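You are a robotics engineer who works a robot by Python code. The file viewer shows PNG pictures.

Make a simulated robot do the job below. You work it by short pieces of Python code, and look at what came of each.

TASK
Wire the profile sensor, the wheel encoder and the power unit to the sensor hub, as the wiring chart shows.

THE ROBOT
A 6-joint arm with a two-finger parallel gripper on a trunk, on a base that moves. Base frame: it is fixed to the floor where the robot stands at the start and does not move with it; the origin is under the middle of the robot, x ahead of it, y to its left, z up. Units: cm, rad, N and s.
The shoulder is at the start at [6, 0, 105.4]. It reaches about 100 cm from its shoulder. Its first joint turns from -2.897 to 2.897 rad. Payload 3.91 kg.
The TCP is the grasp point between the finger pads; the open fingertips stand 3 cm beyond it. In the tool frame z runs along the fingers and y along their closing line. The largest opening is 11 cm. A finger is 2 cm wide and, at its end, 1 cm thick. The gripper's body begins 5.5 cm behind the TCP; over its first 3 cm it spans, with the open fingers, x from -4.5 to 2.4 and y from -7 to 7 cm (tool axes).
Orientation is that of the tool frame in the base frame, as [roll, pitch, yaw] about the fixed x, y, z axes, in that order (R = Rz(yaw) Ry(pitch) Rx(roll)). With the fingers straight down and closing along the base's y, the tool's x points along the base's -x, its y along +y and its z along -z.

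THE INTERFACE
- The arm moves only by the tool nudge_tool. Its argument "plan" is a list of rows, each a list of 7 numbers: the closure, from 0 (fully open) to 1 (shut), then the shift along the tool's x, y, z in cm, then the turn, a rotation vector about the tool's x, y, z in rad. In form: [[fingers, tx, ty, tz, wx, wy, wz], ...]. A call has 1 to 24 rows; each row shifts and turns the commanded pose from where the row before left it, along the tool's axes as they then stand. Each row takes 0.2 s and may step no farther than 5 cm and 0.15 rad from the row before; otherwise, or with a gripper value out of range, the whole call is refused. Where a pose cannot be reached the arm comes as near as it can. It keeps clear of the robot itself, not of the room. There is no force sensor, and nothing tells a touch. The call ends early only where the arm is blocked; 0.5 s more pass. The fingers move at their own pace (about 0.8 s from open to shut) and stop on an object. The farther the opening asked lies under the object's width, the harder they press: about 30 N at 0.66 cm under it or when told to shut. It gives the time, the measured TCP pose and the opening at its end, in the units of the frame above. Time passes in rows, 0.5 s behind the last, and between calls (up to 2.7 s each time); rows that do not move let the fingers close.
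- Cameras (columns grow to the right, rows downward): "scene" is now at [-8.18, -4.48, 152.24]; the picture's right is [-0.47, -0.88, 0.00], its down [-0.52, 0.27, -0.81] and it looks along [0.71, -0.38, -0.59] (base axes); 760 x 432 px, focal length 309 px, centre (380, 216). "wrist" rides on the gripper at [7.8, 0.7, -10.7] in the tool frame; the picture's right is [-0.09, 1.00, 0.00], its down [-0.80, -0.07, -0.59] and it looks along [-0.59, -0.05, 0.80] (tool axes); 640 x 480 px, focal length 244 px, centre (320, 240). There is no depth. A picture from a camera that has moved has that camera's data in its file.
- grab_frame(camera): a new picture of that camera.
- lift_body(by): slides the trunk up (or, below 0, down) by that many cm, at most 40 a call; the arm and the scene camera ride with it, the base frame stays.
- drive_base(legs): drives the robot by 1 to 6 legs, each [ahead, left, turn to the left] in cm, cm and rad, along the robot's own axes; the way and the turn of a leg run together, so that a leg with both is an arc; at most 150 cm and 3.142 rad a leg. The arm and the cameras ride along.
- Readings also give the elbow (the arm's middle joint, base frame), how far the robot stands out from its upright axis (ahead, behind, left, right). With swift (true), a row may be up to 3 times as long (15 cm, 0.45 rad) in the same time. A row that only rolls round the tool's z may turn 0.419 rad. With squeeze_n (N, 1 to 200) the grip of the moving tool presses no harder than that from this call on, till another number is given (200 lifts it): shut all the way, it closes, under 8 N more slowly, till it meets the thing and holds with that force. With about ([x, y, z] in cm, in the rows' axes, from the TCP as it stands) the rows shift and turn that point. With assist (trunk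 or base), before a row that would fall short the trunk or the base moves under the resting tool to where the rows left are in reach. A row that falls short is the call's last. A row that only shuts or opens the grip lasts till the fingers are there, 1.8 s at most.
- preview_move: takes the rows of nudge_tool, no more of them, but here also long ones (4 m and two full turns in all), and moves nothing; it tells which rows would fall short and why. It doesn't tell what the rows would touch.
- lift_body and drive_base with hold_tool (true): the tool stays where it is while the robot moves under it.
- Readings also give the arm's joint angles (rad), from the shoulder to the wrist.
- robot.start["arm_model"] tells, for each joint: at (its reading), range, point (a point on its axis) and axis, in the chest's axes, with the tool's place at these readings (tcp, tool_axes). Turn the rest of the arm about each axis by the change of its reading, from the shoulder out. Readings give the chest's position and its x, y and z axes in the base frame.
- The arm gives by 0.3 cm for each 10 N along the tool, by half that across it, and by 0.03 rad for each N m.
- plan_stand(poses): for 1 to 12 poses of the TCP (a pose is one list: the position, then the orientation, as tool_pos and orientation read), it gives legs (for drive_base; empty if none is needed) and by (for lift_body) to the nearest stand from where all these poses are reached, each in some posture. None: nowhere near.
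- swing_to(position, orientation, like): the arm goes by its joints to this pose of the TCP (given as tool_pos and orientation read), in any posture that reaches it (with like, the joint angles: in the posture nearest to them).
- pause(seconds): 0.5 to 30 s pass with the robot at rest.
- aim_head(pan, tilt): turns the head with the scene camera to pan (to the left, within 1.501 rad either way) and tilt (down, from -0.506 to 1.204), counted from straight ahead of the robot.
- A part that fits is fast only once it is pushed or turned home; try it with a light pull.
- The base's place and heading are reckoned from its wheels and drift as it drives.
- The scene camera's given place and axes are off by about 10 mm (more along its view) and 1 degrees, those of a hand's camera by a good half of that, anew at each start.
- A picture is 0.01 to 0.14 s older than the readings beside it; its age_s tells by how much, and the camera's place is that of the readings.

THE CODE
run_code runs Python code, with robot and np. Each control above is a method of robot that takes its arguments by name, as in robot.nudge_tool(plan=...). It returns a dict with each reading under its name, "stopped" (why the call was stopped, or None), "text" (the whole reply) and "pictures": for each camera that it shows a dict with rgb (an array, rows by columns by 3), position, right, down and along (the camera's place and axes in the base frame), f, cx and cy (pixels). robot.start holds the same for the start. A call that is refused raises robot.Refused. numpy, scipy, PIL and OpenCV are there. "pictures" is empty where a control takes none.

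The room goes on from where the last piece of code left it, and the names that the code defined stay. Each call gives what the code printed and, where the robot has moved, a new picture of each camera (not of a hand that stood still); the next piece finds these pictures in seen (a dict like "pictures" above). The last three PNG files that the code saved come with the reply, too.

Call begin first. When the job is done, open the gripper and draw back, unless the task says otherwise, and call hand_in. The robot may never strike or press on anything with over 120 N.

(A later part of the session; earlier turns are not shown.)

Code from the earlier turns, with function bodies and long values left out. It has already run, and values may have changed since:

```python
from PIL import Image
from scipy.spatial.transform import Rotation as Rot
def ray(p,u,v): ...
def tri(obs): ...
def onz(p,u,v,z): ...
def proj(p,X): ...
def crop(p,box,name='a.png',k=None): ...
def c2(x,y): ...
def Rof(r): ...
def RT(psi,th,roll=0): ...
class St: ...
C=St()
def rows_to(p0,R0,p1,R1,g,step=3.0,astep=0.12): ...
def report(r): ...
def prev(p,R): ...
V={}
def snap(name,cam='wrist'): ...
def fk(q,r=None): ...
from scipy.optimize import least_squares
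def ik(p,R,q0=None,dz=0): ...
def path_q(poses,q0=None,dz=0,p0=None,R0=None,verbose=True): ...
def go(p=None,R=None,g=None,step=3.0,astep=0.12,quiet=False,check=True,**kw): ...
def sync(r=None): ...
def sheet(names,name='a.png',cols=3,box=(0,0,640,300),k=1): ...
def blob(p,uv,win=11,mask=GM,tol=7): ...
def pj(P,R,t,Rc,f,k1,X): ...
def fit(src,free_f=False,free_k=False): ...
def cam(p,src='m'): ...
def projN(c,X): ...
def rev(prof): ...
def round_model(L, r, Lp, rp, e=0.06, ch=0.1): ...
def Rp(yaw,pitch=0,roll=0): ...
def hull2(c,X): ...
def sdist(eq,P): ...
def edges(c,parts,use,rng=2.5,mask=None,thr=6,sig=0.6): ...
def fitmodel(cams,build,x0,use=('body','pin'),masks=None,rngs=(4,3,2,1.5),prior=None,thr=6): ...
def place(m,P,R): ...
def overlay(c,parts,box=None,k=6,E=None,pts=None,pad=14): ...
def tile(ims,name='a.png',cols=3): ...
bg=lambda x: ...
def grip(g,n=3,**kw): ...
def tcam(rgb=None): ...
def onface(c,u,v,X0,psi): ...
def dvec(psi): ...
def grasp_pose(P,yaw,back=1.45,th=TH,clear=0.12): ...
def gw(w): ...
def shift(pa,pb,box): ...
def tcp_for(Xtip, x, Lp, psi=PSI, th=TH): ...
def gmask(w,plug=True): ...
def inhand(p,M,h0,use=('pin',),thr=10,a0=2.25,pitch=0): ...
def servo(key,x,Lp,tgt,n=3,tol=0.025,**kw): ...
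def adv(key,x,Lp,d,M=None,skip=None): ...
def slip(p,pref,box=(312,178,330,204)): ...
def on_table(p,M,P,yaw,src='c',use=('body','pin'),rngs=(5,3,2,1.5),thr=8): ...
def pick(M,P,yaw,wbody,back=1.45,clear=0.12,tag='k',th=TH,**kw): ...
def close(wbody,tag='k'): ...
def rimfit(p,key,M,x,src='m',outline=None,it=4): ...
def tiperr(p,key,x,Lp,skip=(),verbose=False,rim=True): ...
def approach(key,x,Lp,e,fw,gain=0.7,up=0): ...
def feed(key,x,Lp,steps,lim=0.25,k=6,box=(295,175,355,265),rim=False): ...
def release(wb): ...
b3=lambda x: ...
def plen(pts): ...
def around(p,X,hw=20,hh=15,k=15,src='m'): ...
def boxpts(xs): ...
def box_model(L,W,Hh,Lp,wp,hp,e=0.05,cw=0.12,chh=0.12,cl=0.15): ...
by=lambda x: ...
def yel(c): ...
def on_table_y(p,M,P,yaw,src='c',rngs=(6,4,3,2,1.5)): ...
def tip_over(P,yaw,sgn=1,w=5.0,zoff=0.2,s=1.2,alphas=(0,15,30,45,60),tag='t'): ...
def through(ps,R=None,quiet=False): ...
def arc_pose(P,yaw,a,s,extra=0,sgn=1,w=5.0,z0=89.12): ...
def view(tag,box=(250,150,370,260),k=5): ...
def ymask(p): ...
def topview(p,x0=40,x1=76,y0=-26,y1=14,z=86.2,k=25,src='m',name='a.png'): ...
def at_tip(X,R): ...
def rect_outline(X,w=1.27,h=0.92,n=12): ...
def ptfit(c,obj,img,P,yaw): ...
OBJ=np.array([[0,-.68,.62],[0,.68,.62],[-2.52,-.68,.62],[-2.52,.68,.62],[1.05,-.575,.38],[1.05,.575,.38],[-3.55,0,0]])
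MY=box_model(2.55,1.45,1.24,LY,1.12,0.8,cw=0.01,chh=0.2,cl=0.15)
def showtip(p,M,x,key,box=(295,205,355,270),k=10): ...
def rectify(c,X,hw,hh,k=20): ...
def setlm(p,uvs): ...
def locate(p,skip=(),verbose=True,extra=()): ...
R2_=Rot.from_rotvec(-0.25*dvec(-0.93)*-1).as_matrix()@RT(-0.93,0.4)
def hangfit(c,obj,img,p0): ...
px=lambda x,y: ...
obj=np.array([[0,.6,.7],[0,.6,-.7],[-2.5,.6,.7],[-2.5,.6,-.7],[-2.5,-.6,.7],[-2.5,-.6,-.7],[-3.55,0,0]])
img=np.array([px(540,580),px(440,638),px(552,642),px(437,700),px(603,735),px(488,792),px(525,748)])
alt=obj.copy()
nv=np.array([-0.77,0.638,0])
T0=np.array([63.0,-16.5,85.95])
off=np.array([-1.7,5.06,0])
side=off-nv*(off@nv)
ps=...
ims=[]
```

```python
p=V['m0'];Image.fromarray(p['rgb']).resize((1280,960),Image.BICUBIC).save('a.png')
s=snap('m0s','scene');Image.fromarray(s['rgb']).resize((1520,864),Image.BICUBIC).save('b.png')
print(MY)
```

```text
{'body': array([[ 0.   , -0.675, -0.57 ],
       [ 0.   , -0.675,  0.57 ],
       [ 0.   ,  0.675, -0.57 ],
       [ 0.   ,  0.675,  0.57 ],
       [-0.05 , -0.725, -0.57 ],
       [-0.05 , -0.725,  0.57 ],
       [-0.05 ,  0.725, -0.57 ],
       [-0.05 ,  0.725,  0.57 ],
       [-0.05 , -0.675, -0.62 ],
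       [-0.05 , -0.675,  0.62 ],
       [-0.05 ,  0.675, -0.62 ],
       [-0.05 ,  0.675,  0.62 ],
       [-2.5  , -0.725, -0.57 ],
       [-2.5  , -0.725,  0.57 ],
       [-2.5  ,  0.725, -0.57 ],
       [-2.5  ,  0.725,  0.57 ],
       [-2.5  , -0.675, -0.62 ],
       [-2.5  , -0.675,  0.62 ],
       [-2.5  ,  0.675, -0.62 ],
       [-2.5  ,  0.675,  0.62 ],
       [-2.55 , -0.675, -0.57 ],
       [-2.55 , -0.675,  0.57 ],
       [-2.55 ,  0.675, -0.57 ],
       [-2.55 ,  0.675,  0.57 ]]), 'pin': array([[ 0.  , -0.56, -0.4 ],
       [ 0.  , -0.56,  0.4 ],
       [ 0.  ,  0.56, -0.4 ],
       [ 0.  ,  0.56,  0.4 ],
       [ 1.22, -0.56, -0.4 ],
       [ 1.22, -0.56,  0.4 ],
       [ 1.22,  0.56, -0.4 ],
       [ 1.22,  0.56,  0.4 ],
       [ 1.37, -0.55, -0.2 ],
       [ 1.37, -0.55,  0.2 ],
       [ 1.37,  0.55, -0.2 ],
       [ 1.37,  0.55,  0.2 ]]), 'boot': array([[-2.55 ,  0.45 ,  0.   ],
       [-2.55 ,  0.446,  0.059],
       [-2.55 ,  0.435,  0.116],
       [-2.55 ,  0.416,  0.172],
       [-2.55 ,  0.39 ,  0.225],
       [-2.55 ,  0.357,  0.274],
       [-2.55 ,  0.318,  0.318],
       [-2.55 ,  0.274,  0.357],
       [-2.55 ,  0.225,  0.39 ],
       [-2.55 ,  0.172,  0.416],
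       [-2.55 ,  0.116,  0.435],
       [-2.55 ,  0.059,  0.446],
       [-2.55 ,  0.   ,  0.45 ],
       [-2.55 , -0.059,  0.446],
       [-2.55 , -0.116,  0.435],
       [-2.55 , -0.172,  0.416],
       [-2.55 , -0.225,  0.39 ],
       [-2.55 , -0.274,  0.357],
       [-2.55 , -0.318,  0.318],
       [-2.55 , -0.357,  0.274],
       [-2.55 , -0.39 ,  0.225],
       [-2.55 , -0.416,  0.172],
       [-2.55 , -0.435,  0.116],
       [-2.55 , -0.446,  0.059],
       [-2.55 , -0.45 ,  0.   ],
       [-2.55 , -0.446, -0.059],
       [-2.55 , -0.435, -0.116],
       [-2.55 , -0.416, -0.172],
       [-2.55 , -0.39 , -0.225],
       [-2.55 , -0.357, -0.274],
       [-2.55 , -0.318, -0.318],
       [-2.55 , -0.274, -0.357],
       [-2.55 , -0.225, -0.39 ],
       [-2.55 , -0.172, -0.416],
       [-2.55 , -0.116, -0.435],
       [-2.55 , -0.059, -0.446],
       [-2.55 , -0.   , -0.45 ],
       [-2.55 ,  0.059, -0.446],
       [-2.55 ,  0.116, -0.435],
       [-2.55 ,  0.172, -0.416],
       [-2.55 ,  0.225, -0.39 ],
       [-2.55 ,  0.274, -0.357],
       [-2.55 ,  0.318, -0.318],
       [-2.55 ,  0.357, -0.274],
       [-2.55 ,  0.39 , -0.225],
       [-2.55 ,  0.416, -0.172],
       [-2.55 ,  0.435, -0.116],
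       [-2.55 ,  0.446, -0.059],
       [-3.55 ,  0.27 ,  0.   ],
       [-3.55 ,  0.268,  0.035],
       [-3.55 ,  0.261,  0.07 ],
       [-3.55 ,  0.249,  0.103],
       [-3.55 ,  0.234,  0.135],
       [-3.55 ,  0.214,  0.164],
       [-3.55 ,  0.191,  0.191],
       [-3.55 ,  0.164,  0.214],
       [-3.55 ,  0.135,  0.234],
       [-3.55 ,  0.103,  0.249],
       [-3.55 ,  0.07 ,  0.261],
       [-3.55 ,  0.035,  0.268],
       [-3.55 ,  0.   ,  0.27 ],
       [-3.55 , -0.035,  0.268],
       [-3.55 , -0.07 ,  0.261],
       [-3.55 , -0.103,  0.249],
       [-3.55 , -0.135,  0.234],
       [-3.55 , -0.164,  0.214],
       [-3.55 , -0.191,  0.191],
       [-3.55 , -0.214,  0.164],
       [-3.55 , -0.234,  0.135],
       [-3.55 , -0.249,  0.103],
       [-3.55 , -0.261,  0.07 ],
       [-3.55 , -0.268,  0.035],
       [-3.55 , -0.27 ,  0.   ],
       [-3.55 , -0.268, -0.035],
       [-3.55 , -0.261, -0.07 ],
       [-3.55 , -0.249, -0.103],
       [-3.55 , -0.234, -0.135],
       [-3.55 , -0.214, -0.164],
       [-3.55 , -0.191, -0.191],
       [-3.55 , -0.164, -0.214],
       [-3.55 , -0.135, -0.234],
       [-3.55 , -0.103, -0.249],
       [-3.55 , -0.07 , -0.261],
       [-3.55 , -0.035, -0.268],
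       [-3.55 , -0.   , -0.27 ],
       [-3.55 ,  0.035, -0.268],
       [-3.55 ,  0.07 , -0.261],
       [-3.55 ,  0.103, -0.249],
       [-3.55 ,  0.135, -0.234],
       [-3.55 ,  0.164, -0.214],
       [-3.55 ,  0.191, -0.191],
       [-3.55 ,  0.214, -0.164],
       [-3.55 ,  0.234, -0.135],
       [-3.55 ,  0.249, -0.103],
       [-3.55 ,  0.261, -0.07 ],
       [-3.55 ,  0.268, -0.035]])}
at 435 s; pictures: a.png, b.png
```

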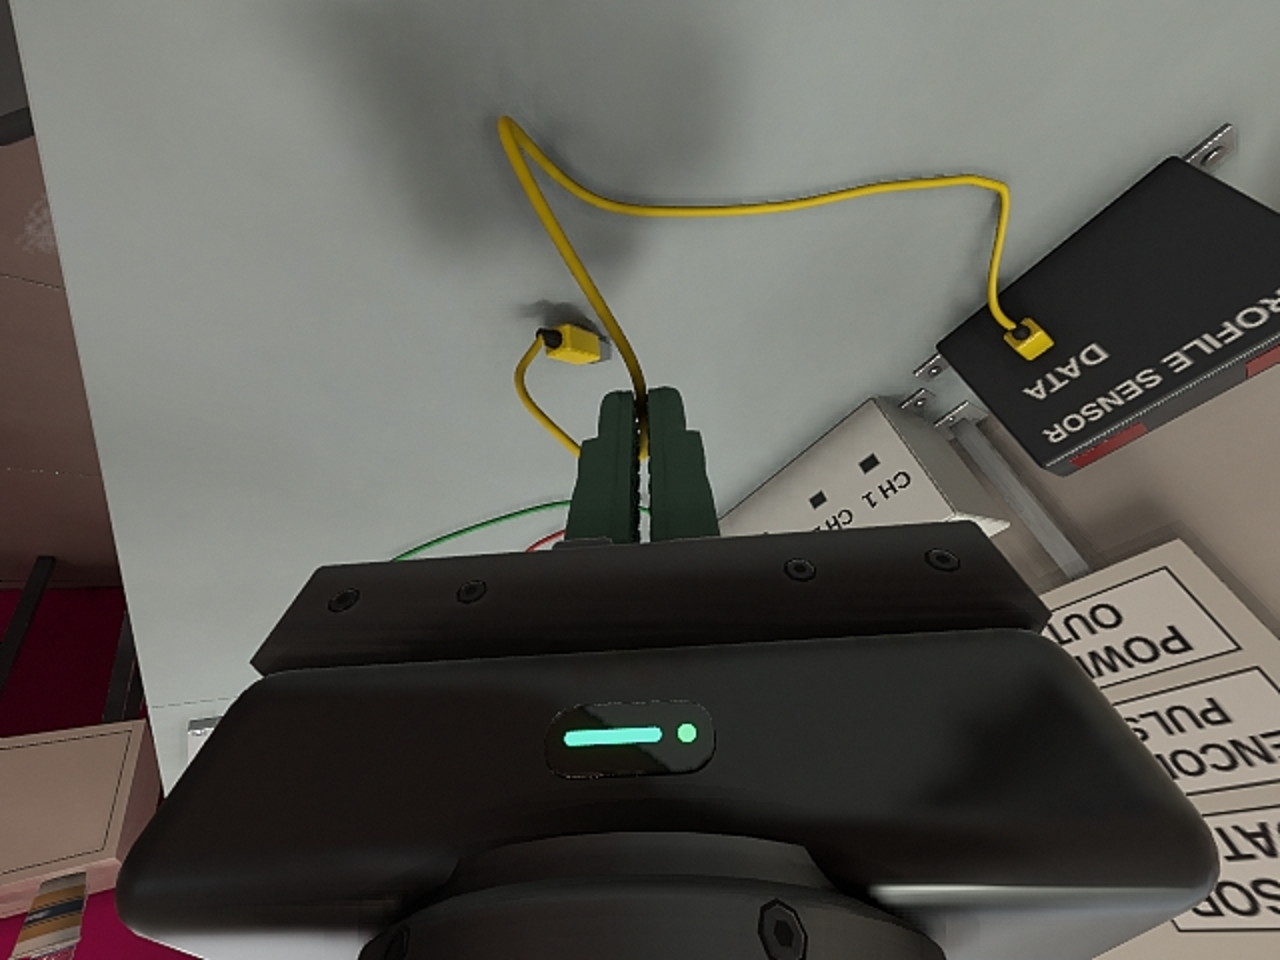

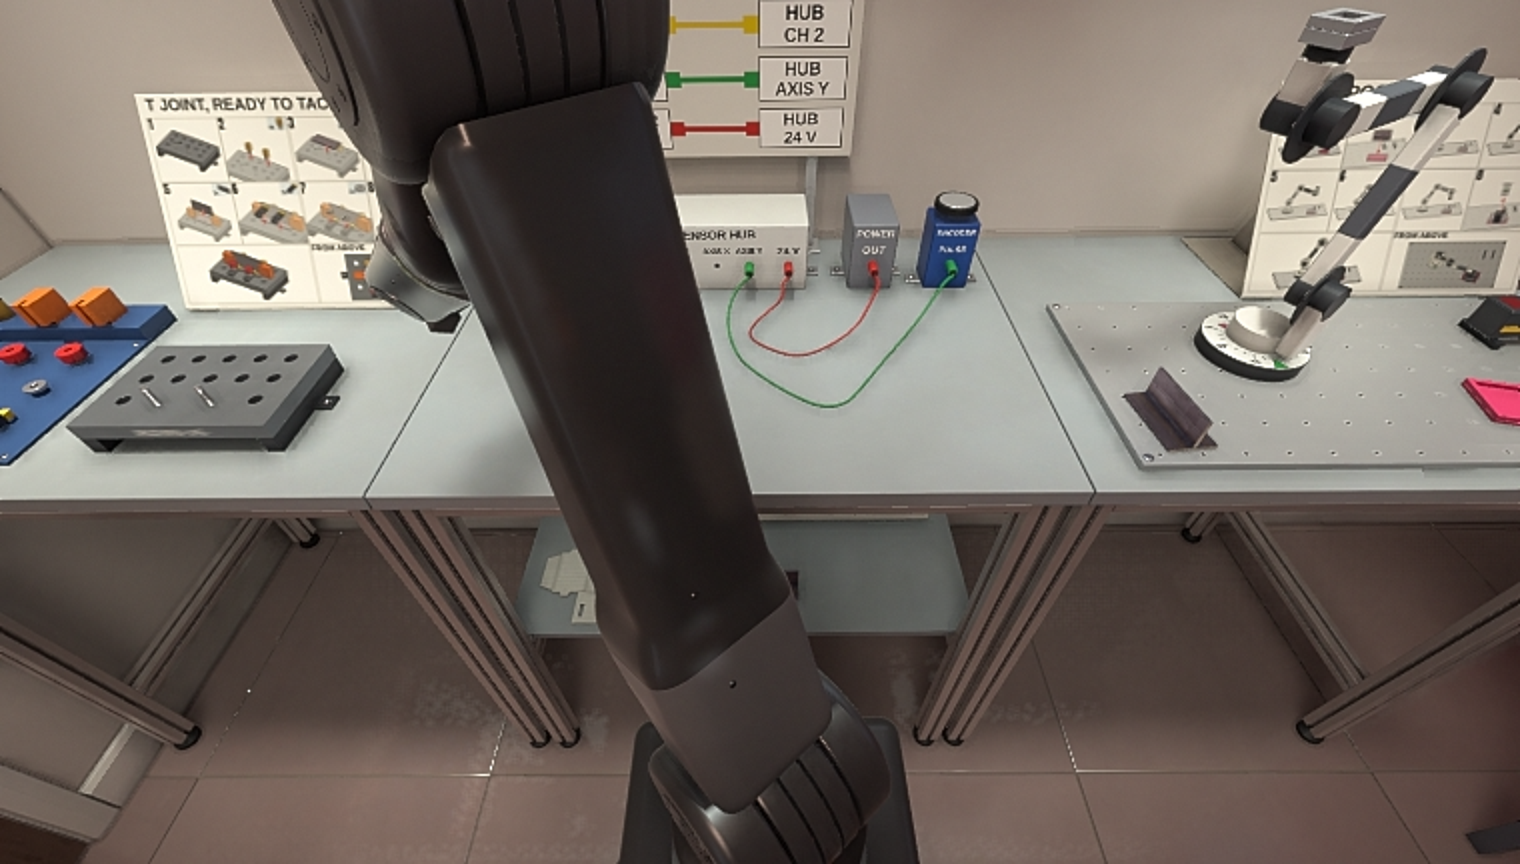

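```python
im=overlay(cam(V['m0']),{},box=(255,150,315,195),k=20);Image.fromarray(im).save('a.png')
ims=[overlay(cam(V['l%d'%i]),{},box=(240,140,360,260),k=5) for i in range(6)]
Image.fromarray(np.vstack([np.hstack(ims[:3]),np.hstack(ims[3:])])).save('b.png')
for i in range(6):print(V['l%d'%i]['cp'])
print([k for k in V][-40:])
```

```text
[ 60.044 -10.904 104.127]
[ 59.749 -11.025 102.427]
[ 57.735 -10.634 101.727]
[ 55.657 -10.008 100.827]
[53.746 -9.337 99.627]
[52.36  -8.189 97.827]
['cab0', 'ca', 'cb', 'cc', 'h', 'h1', 'h2', 'l0', 'l1', 'l2', 'l3', 'l4', 'm0', 'm1', 'm2', 'm3', 'yf3', 'ov3', 'y1b', 'y1e', 'y1f', 'y1g', 'side2', 'r2a', 'e', 'f', 'g', 'r2p', 'r2b', 'r2e', 'r2f', 'r2g', 'ov4', 'h3', 'h4', 'yn3', 'ov5', 'h5', 'l5', 'm0s']
at 435 s; pictures: a.png, b.png
```

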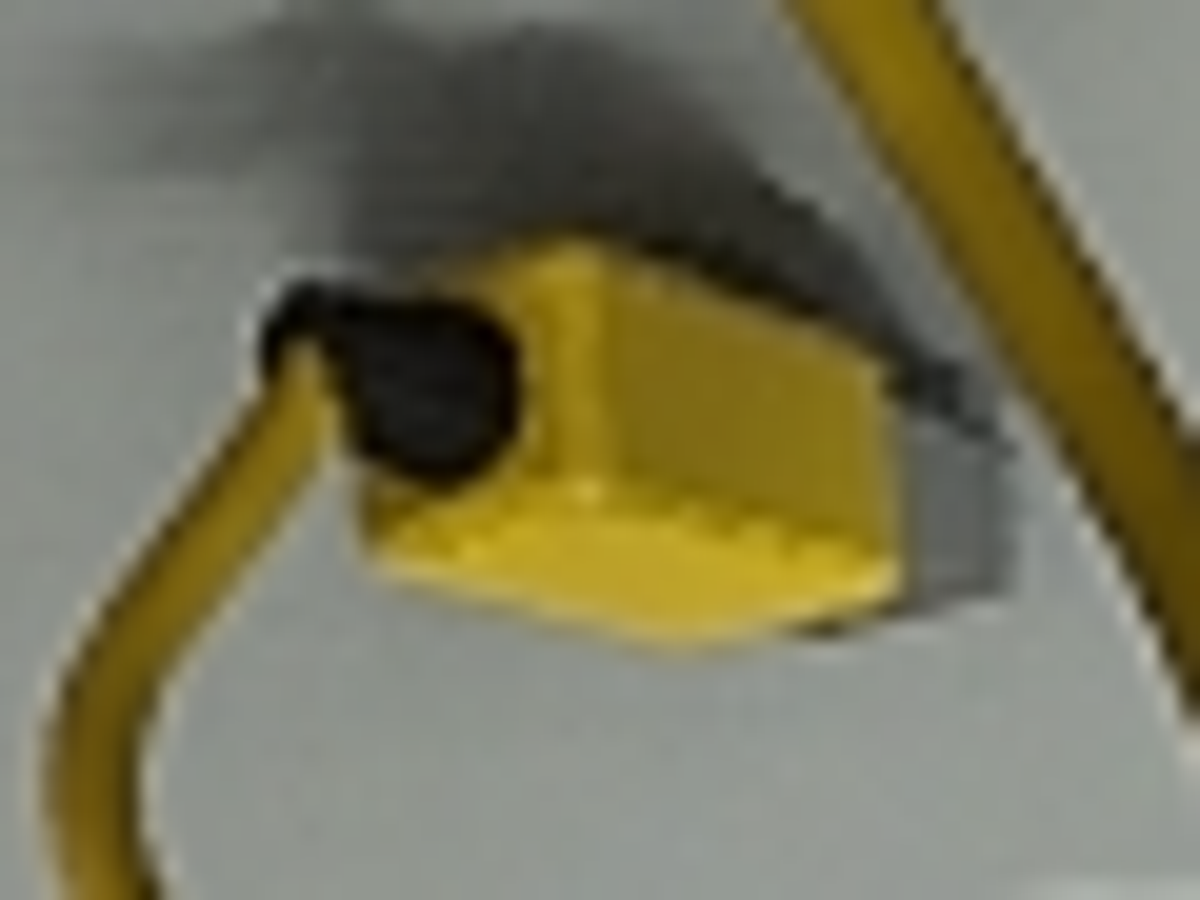

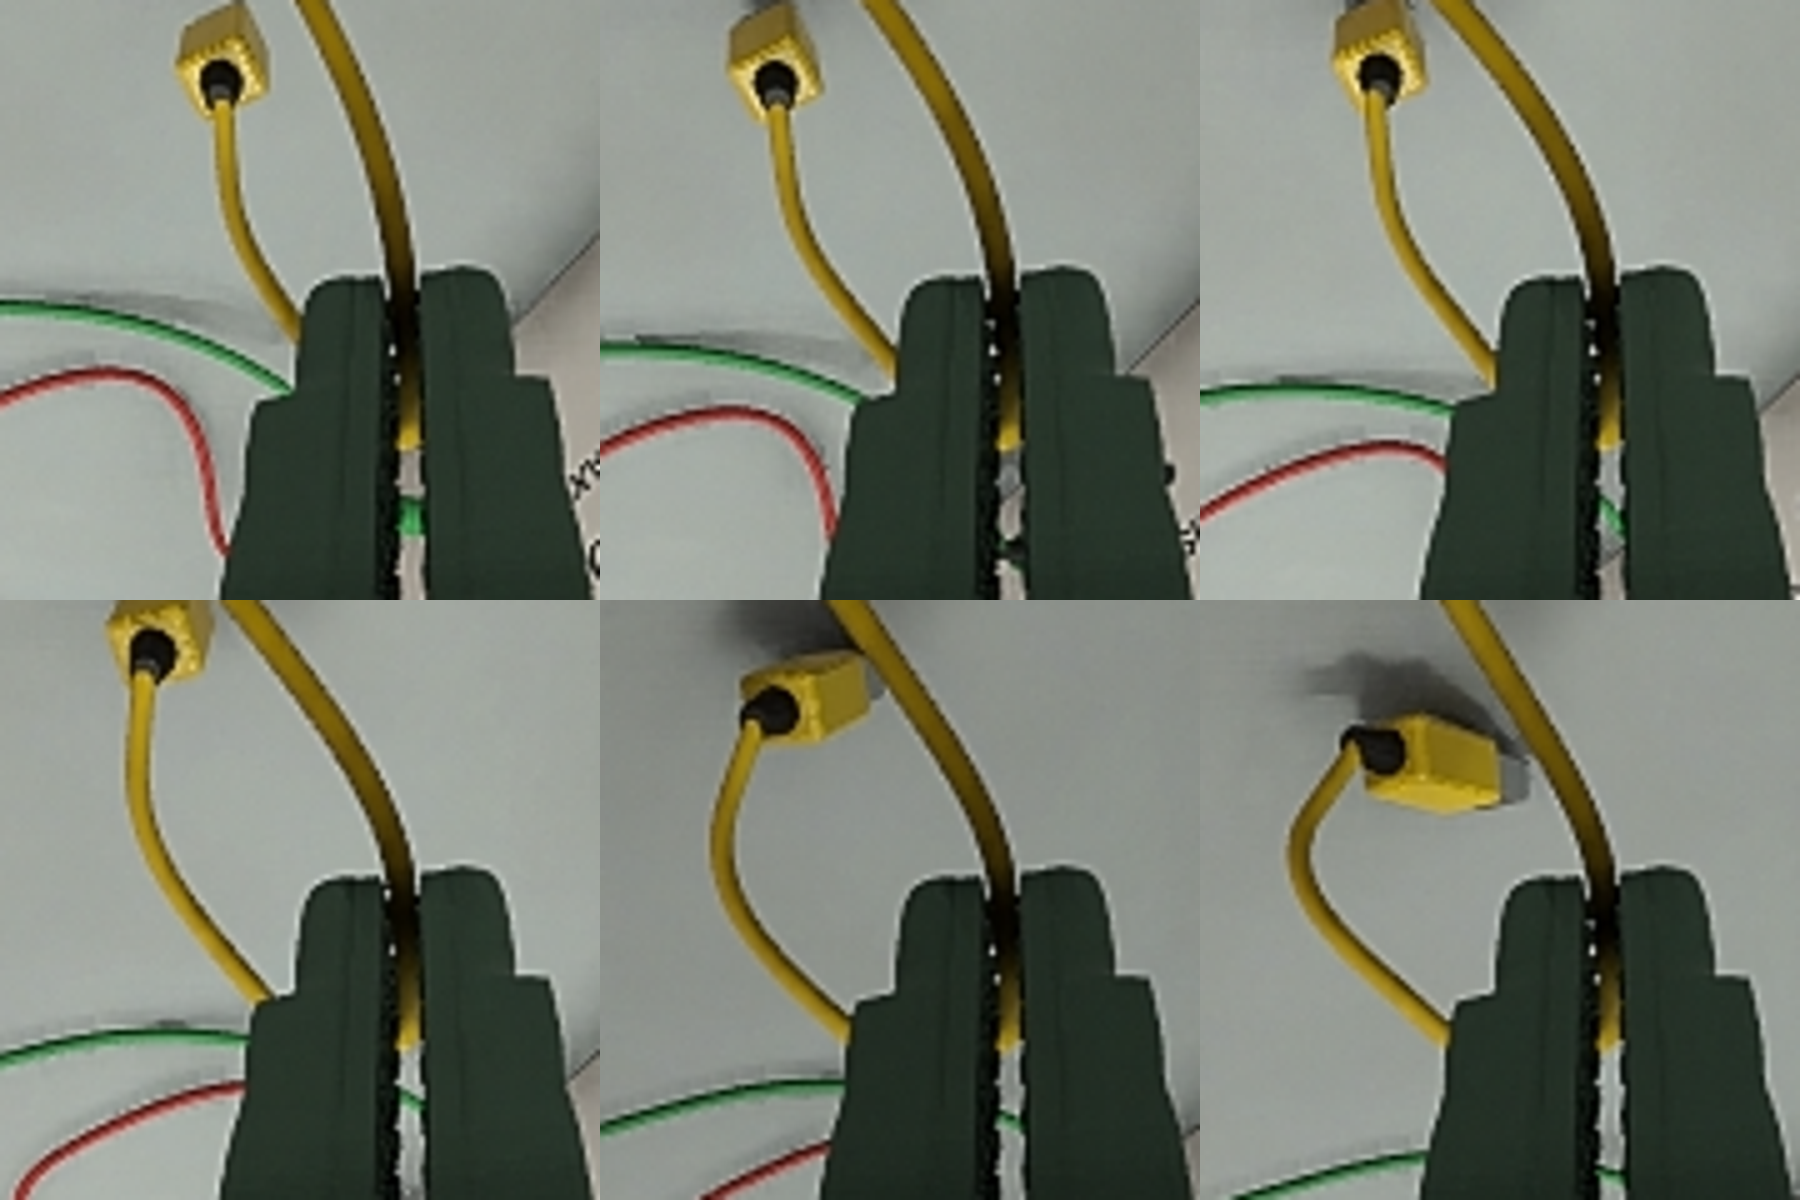

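```python
c=cam(V['m0'])
img=np.array([[580,228],[597,500],[358,562],[885,365],[908,590],[685,650]])/20+[255,150]
for wy,wz in((0.71,0.61),(0.61,0.71)):
    obj=np.array([[-2.55,wy,wz],[-2.55,wy,-wz],[-2.55,-wy,-wz],[0,wy,wz],[0,wy,-wz],[0,-wy,-wz]])
    Rh,tw=hangfit(c,obj,img,np.array([58,-12,87.]));print(Rh[:,2])
print(c['position'])
```

```text
0.24 axis [ 0.894 -0.299 -0.334] n [0.427 0.795 0.431] tip [ 57.067 -13.548  85.835]
[ 0.137 -0.528  0.838]
3.87 axis [ 0.892 -0.313 -0.326] n [0.439 0.768 0.466] tip [ 57.27  -13.766  85.506]
[ 0.105 -0.559  0.822]
[ 44.258   0.527 105.305]
at 435 s; pictures: none, as the robot has not moved
```

```python
print(np.abs(RT(-0.93,0.4,0.25)-R2_).max(),np.abs(RT(-0.93,0.4,-0.25)-R2_).max())
ims=[]
for i,(X,ln) in enumerate([((52.2,-8.3,93.9),0.12),((50.6,-7.8,92.4),0.0)]):
    R_=RT(-0.93,0.4,ln);go(at_tip(X,R_),R_,step=1.0,astep=0.06,quiet=True)
    ims.append(view('n%d'%i,box=(230,140,370,260),k=7))
tile(ims,cols=2)
```

```text
0.0 0.4948079185090459
at 437 s; pictures: scene, wrist, a.png
```

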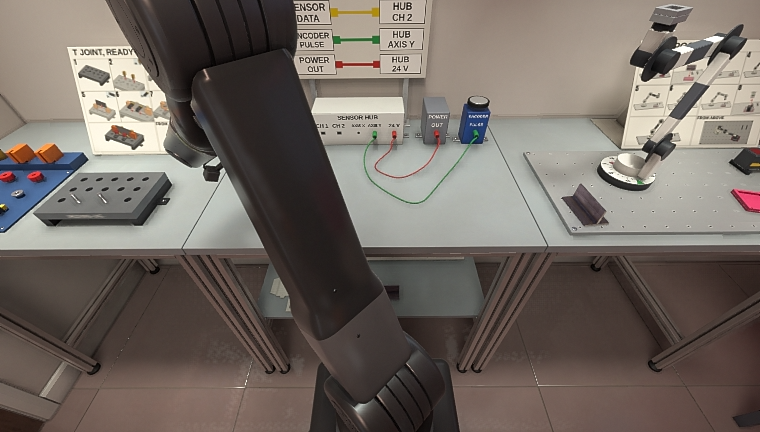

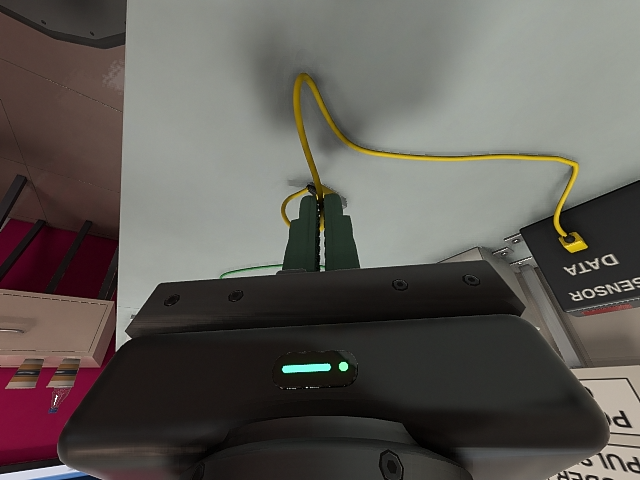

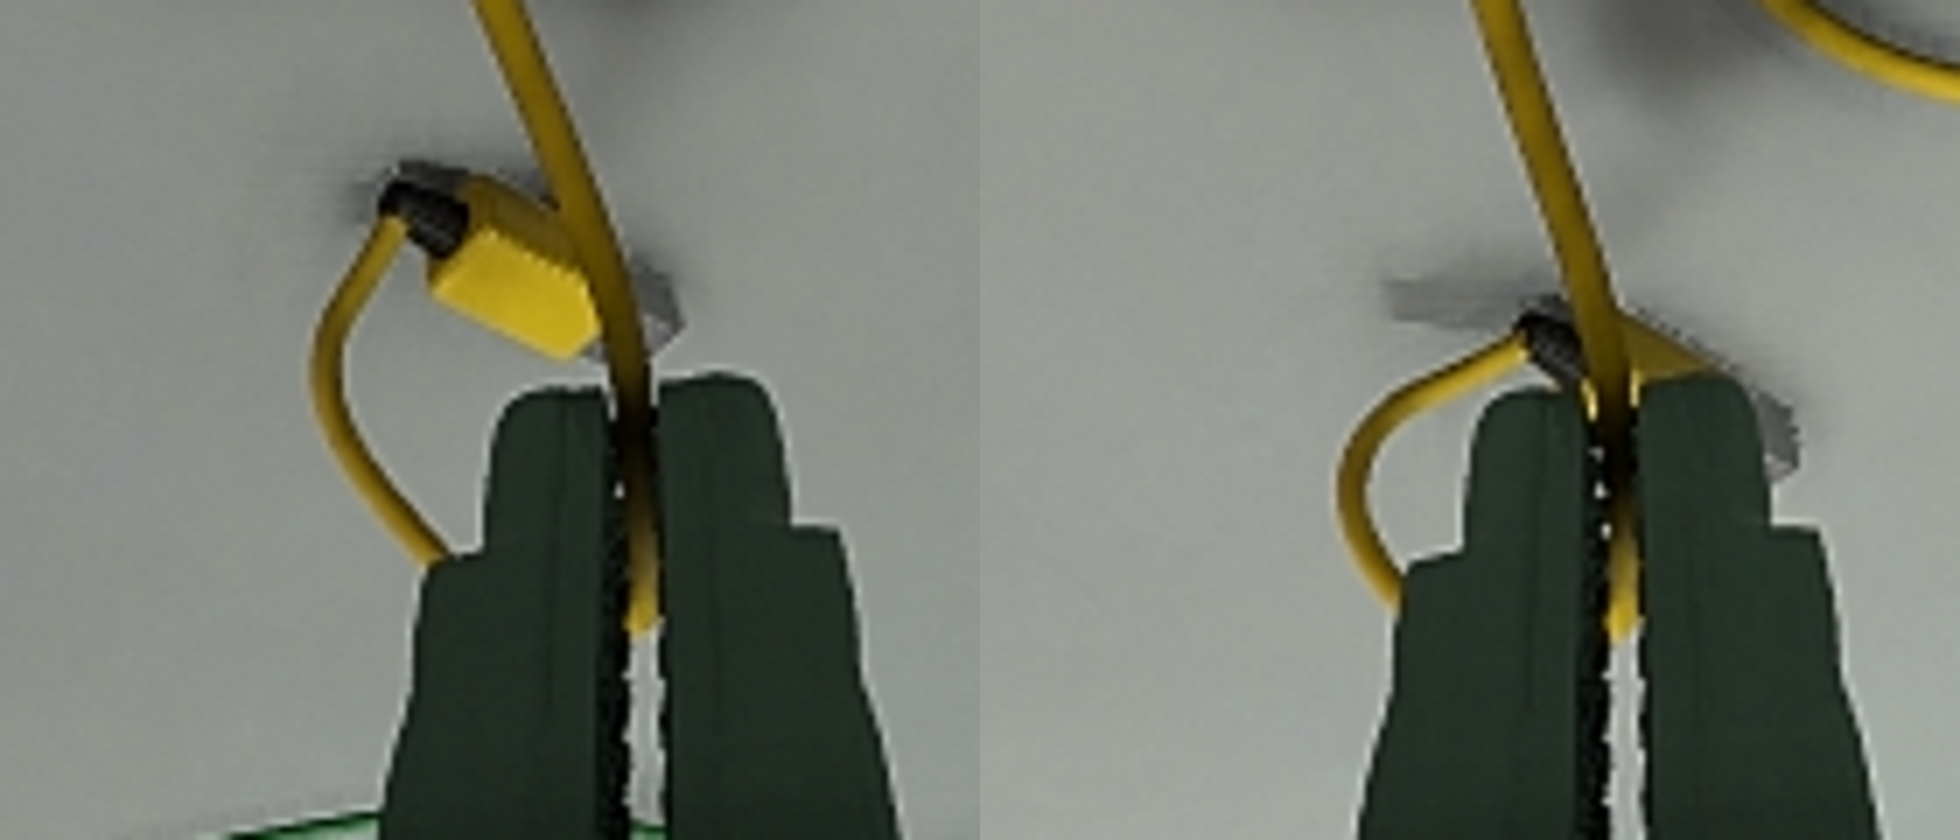

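```python
c=cam(V['n0'])
img=np.array([[492,228],[432,295],[565,362],[480,175]])/7+[230,140]
print([onz(c,u,87.19) for u in img[:3]],onz(c,img[3],85.95))
ims=[]
for i,(X,ln) in enumerate([((48.6,-7.5,91.4),0.0),((46.9,-7.4,89.8),0.0)]):
    R_=RT(-0.93,0.4,ln);go(at_tip(X,R_),R_,step=1.0,astep=0.06,quiet=True)
    ims.append(view('n%d'%(i+2),box=(260,160,400,280),k=7))
tile(ims,cols=2)
```

```text
Traceback (most recent call last):
  File "code100", line 3, in <module>
    print([onz(c,u,87.19) for u in img[:3]],onz(c,img[3],85.95))
           ~~~^^^^^^^^^^^
TypeError: onz() missing 1 required positional argument: 'z'
at 437 s; pictures: none, as the robot has not moved
```

```python
print([onz(c,*u,87.19) for u in img[:3]],onz(c,*img[3],85.95))
ims=[]
for i,(X,ln) in enumerate([((48.6,-7.5,91.4),0.0),((46.9,-7.4,89.8),0.0)]):
    R_=RT(-0.93,0.4,ln);go(at_tip(X,R_),R_,step=1.0,astep=0.06,quiet=True)
    ims.append(view('n%d'%(i+2),box=(260,160,400,280),k=7))
tile(ims,cols=2)
```

```text
[array([ 52.771, -11.46 ,  87.19 ]), array([ 52.569, -12.848,  87.19 ]), array([ 54.937, -13.313,  87.19 ])] [ 52.845 -11.645  85.95 ]
at 439 s; pictures: scene, wrist, a.png
```

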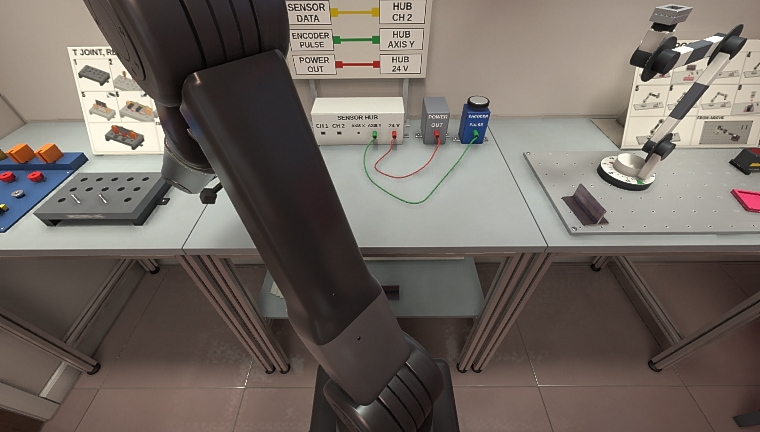

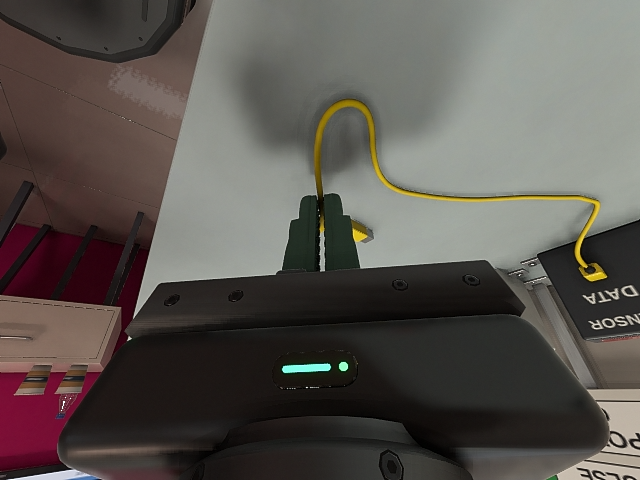

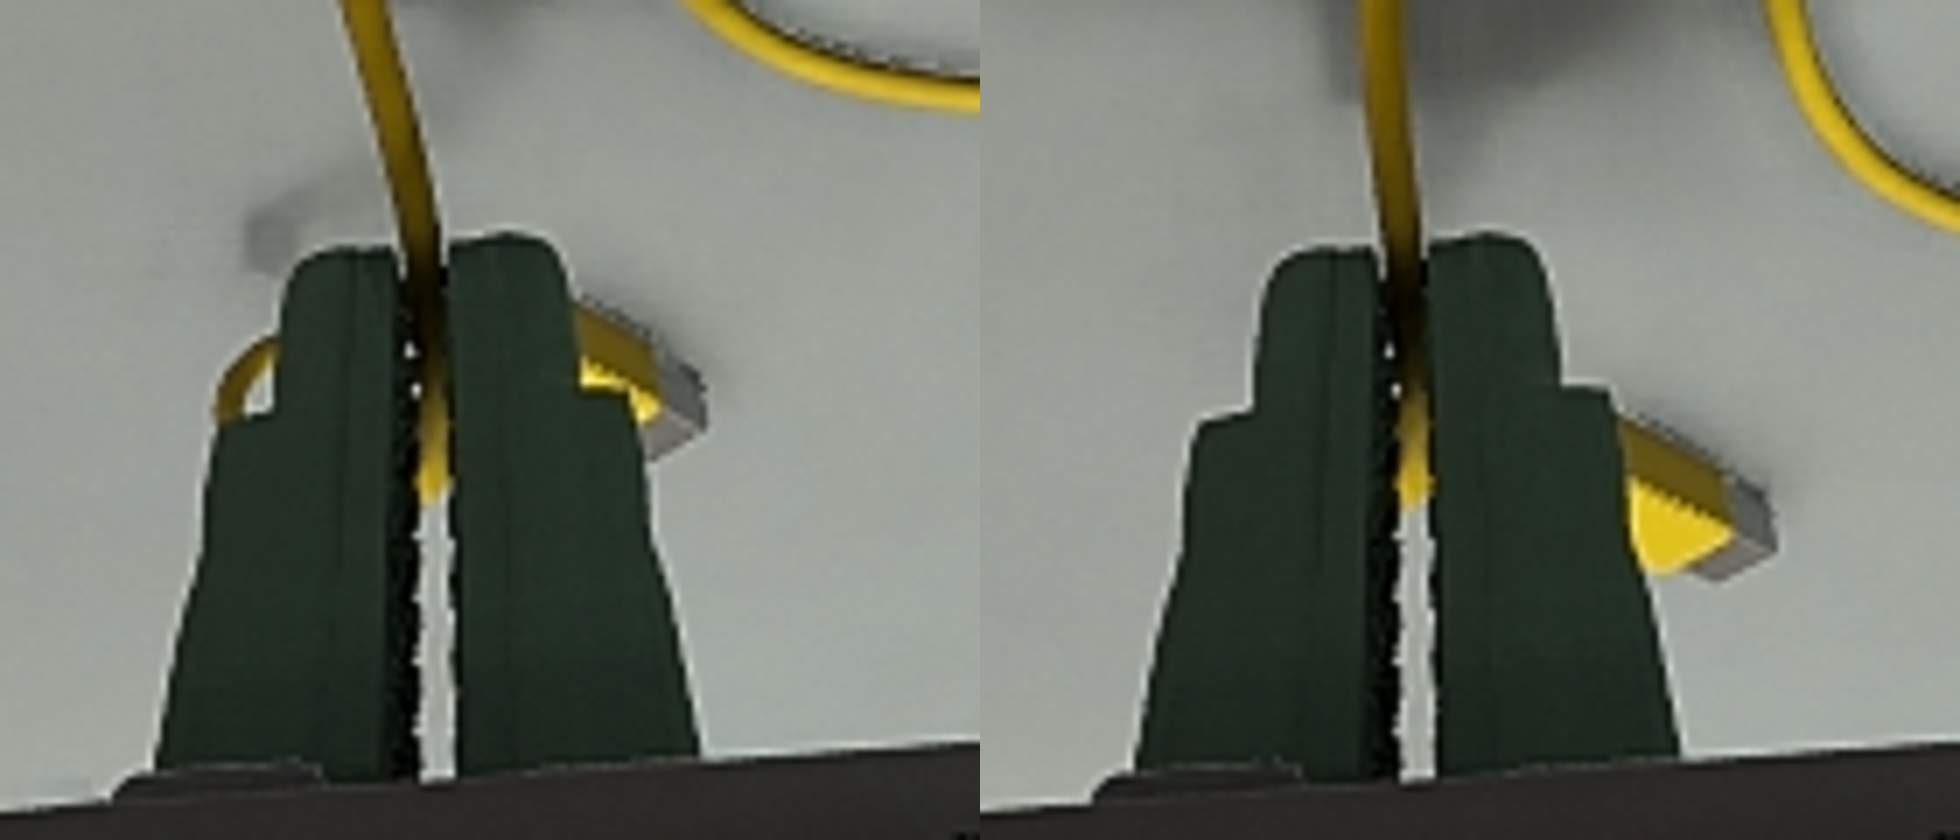

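```python
ims=[]
R_=RT(-0.93,0.4,0)
go(at_tip((45.6,-7.5,88.4),R_),R_,step=0.8,quiet=True)
go(at_tip((45.2,-7.5,87.2),R_),R_,step=0.6,quiet=True)
ims.append(view('n4',box=(280,170,420,290),k=7))
grip(gw(2.6),3)
ims.append(view('n5',box=(280,170,420,290),k=7))
go(C.p+[0,0,8],step=1.5)
tile(ims,cols=2)
```

```text
t 442.0 pos [44.17 -6.41 89.95] meas-cmd [-0.332  0.154 -0.013] [-0.003 -0.001  0.003] w 2.66 q [-0.85, 0.553, 0.0, 1.759, -0.494, 0.953, 2.035] 
t 443.8 pos [44.34 -6.65 98.06] meas-cmd [-0.162 -0.086  0.097] [-0.003  0.001  0.002] w 2.66 q [-0.852, 0.428, 0.0, 1.658, -0.436, 1.157, 1.92]
at 444 s; pictures: scene, wrist, a.png
```

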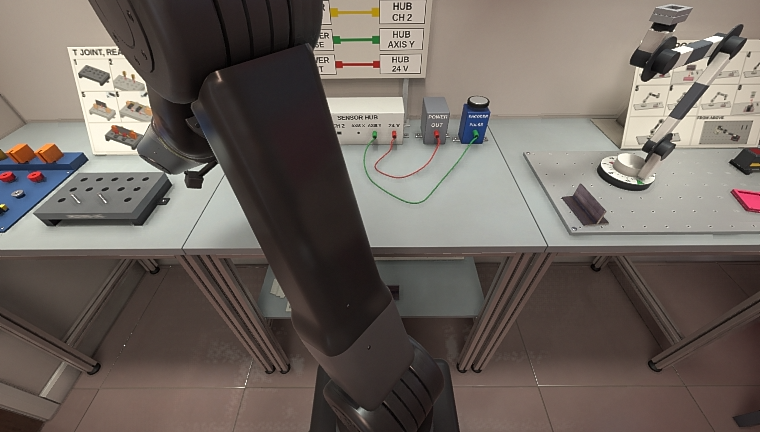

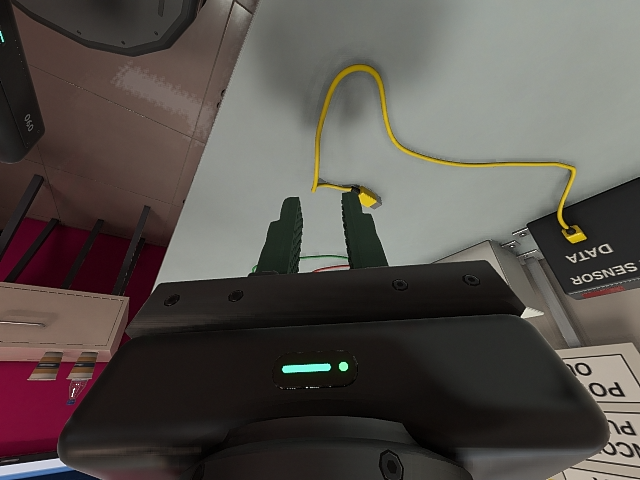

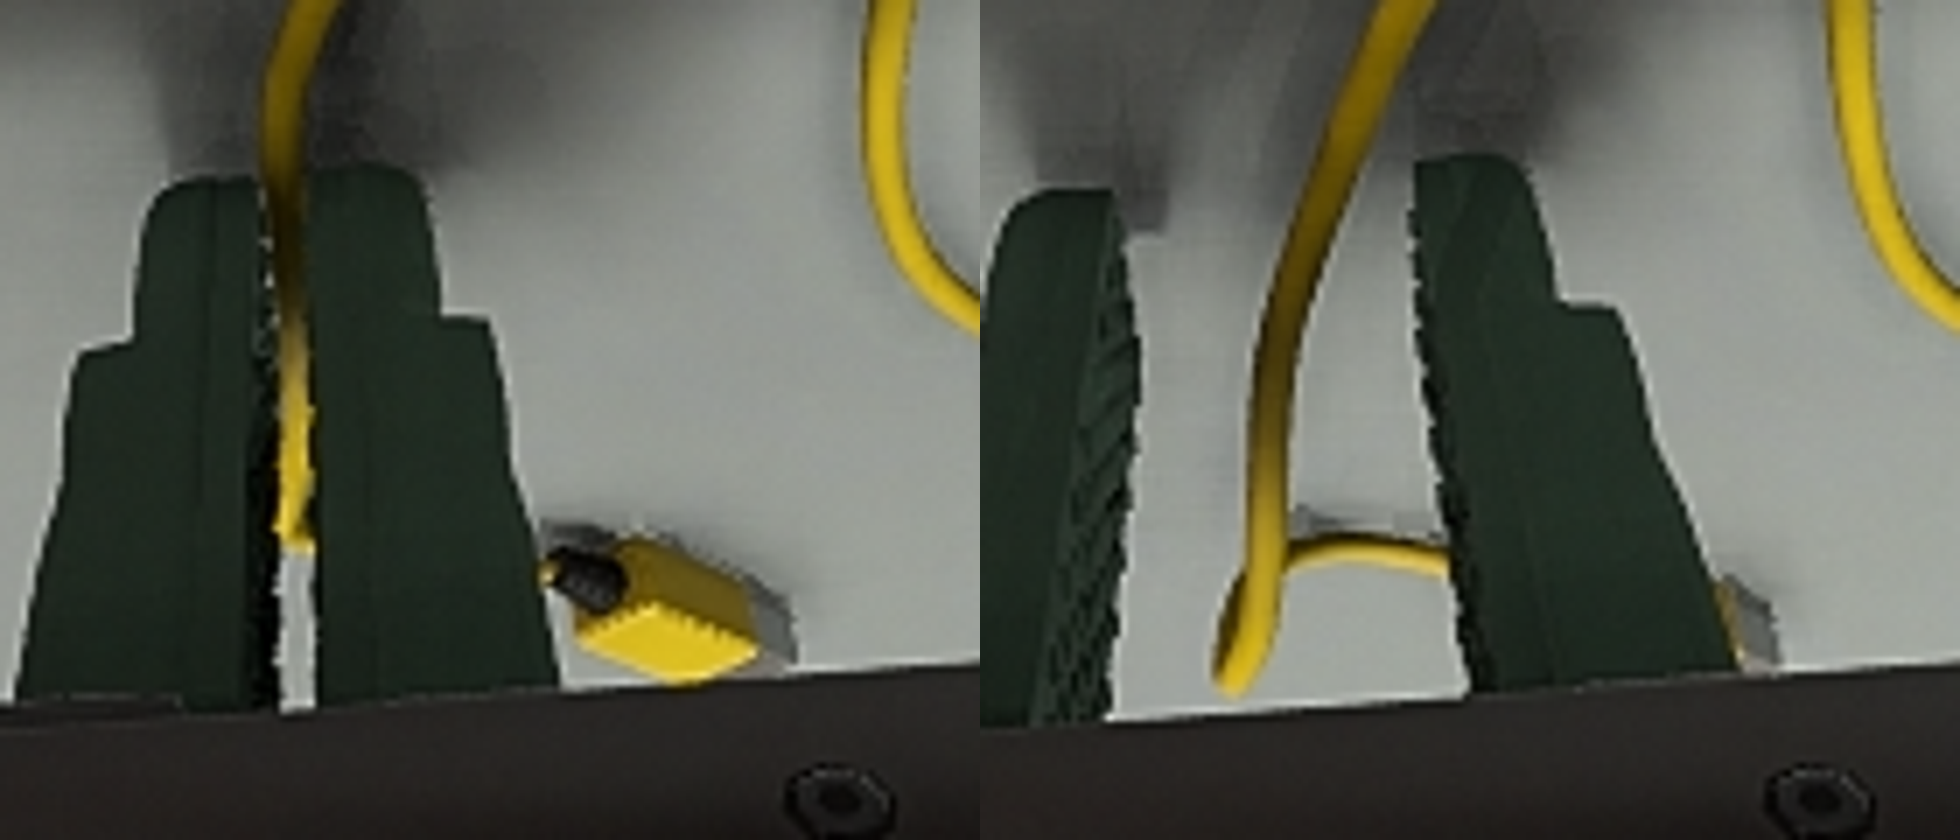

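```python
P=np.array([55.1,-12.62,86.6]);yw=-0.2
pg,Rg=grasp_pose(P,yw,back=1.35,clear=0.14)
go(pg+[0,0,8],Rg,g=gw(2.6),step=2.0,astep=0.1)
p=snap('yn4');Image.fromarray(around(p,P-1.2*dvec(yw),hw=30,hh=30,k=16)).save('a.png')
print(projN(cam(p),P-1.2*dvec(yw)).round())
```

```text
t 445.9 pos [ 52.49 -12.24  97.43] meas-cmd [-0.328 -0.083  0.149] [-0.     0.001  0.003] w 2.66 q [-0.578, 0.433, 0.0, 1.635, -0.311, 0.829, 0.899] 
[321. 142.]
at 446 s; pictures: scene, wrist, a.png
```

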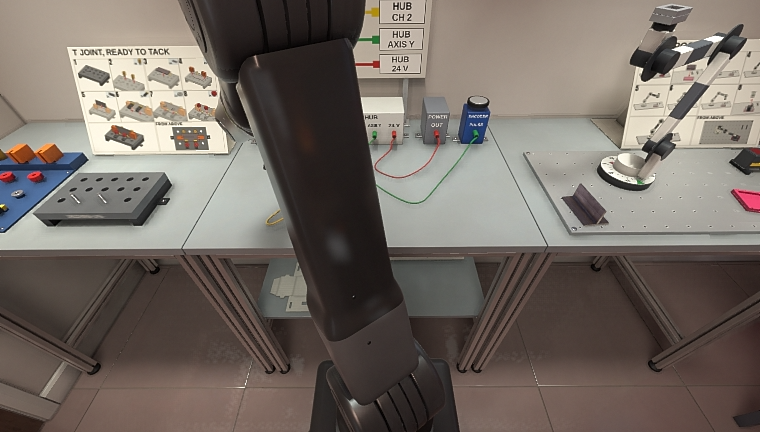

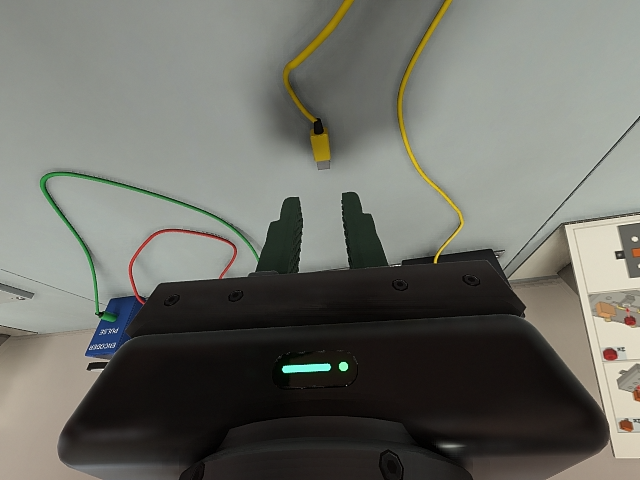

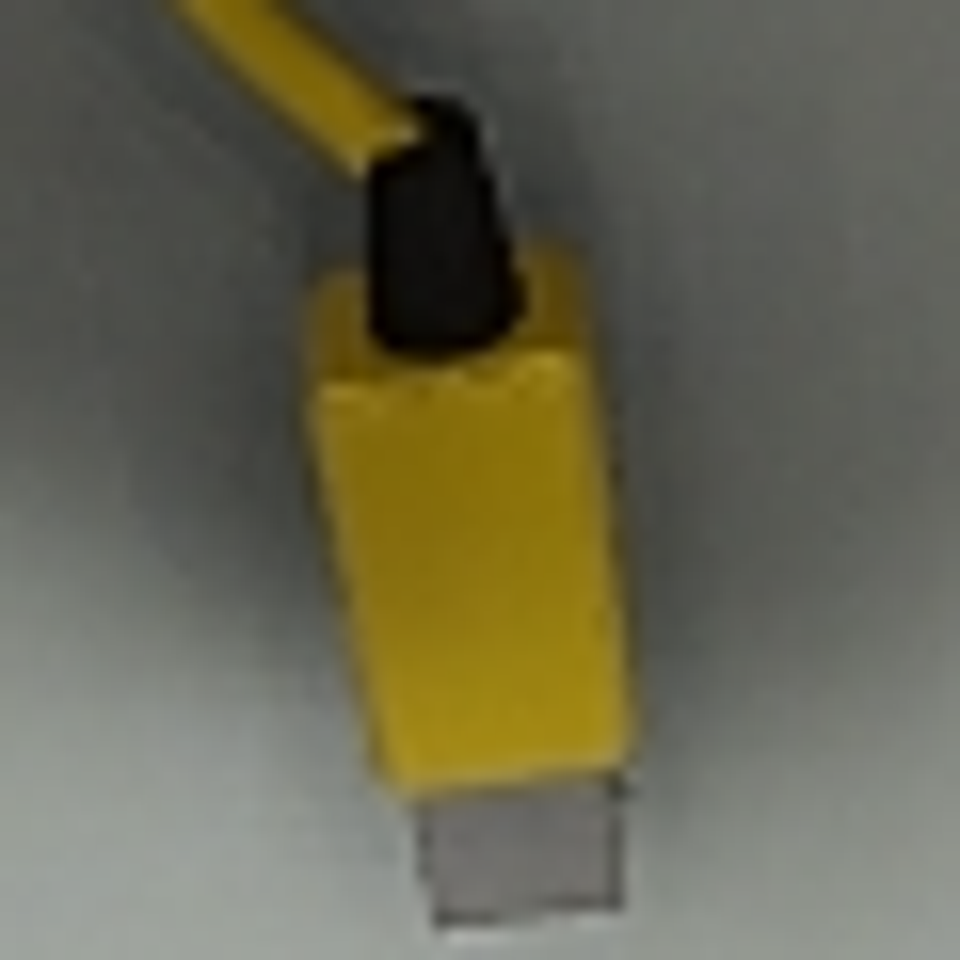

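```python
print(OBJ)
img=np.array([[390,805],[638,765],[308,398],[592,355],[432,930],[625,908],[440,115]])/16+[291,112]
c=cam(V['yn4'],'c')
P1,yw1=ptfit(c,OBJ,img,P,yw)
P1m,yw1m=ptfit(cam(V['yn4'],'m'),OBJ,img,P,yw)
pg,Rg=grasp_pose(P1m,yw1m,back=1.35,clear=0.14)
go(pg+[0,0,2.5],Rg,g=gw(2.4),step=1.5)
p=snap('y2b');X=P1m-1.2*dvec(yw1m)
Image.fromarray(around(p,X,hw=40,hh=40,k=12)).save('a.png');print(projN(cam(p),X).round())
```

```text
[[ 0.    -0.68   0.62 ]
 [ 0.     0.68   0.62 ]
 [-2.52  -0.68   0.62 ]
 [-2.52   0.68   0.62 ]
 [ 1.05  -0.575  0.38 ]
 [ 1.05   0.575  0.38 ]
 [-3.55   0.     0.   ]]
ptfit [ 55.677 -12.574  -0.175] 0.52
ptfit [ 55.441 -12.676  -0.172] 0.59
t 447.2 pos [ 53.07 -12.2   91.92] meas-cmd [-0.077  0.077  0.139] [-0.001  0.002 -0.004] w 2.42 q [-0.571, 0.518, 0.0, 1.703, -0.354, 0.679, 0.937] 
[321. 185.]
at 447 s; pictures: scene, wrist, a.png
```

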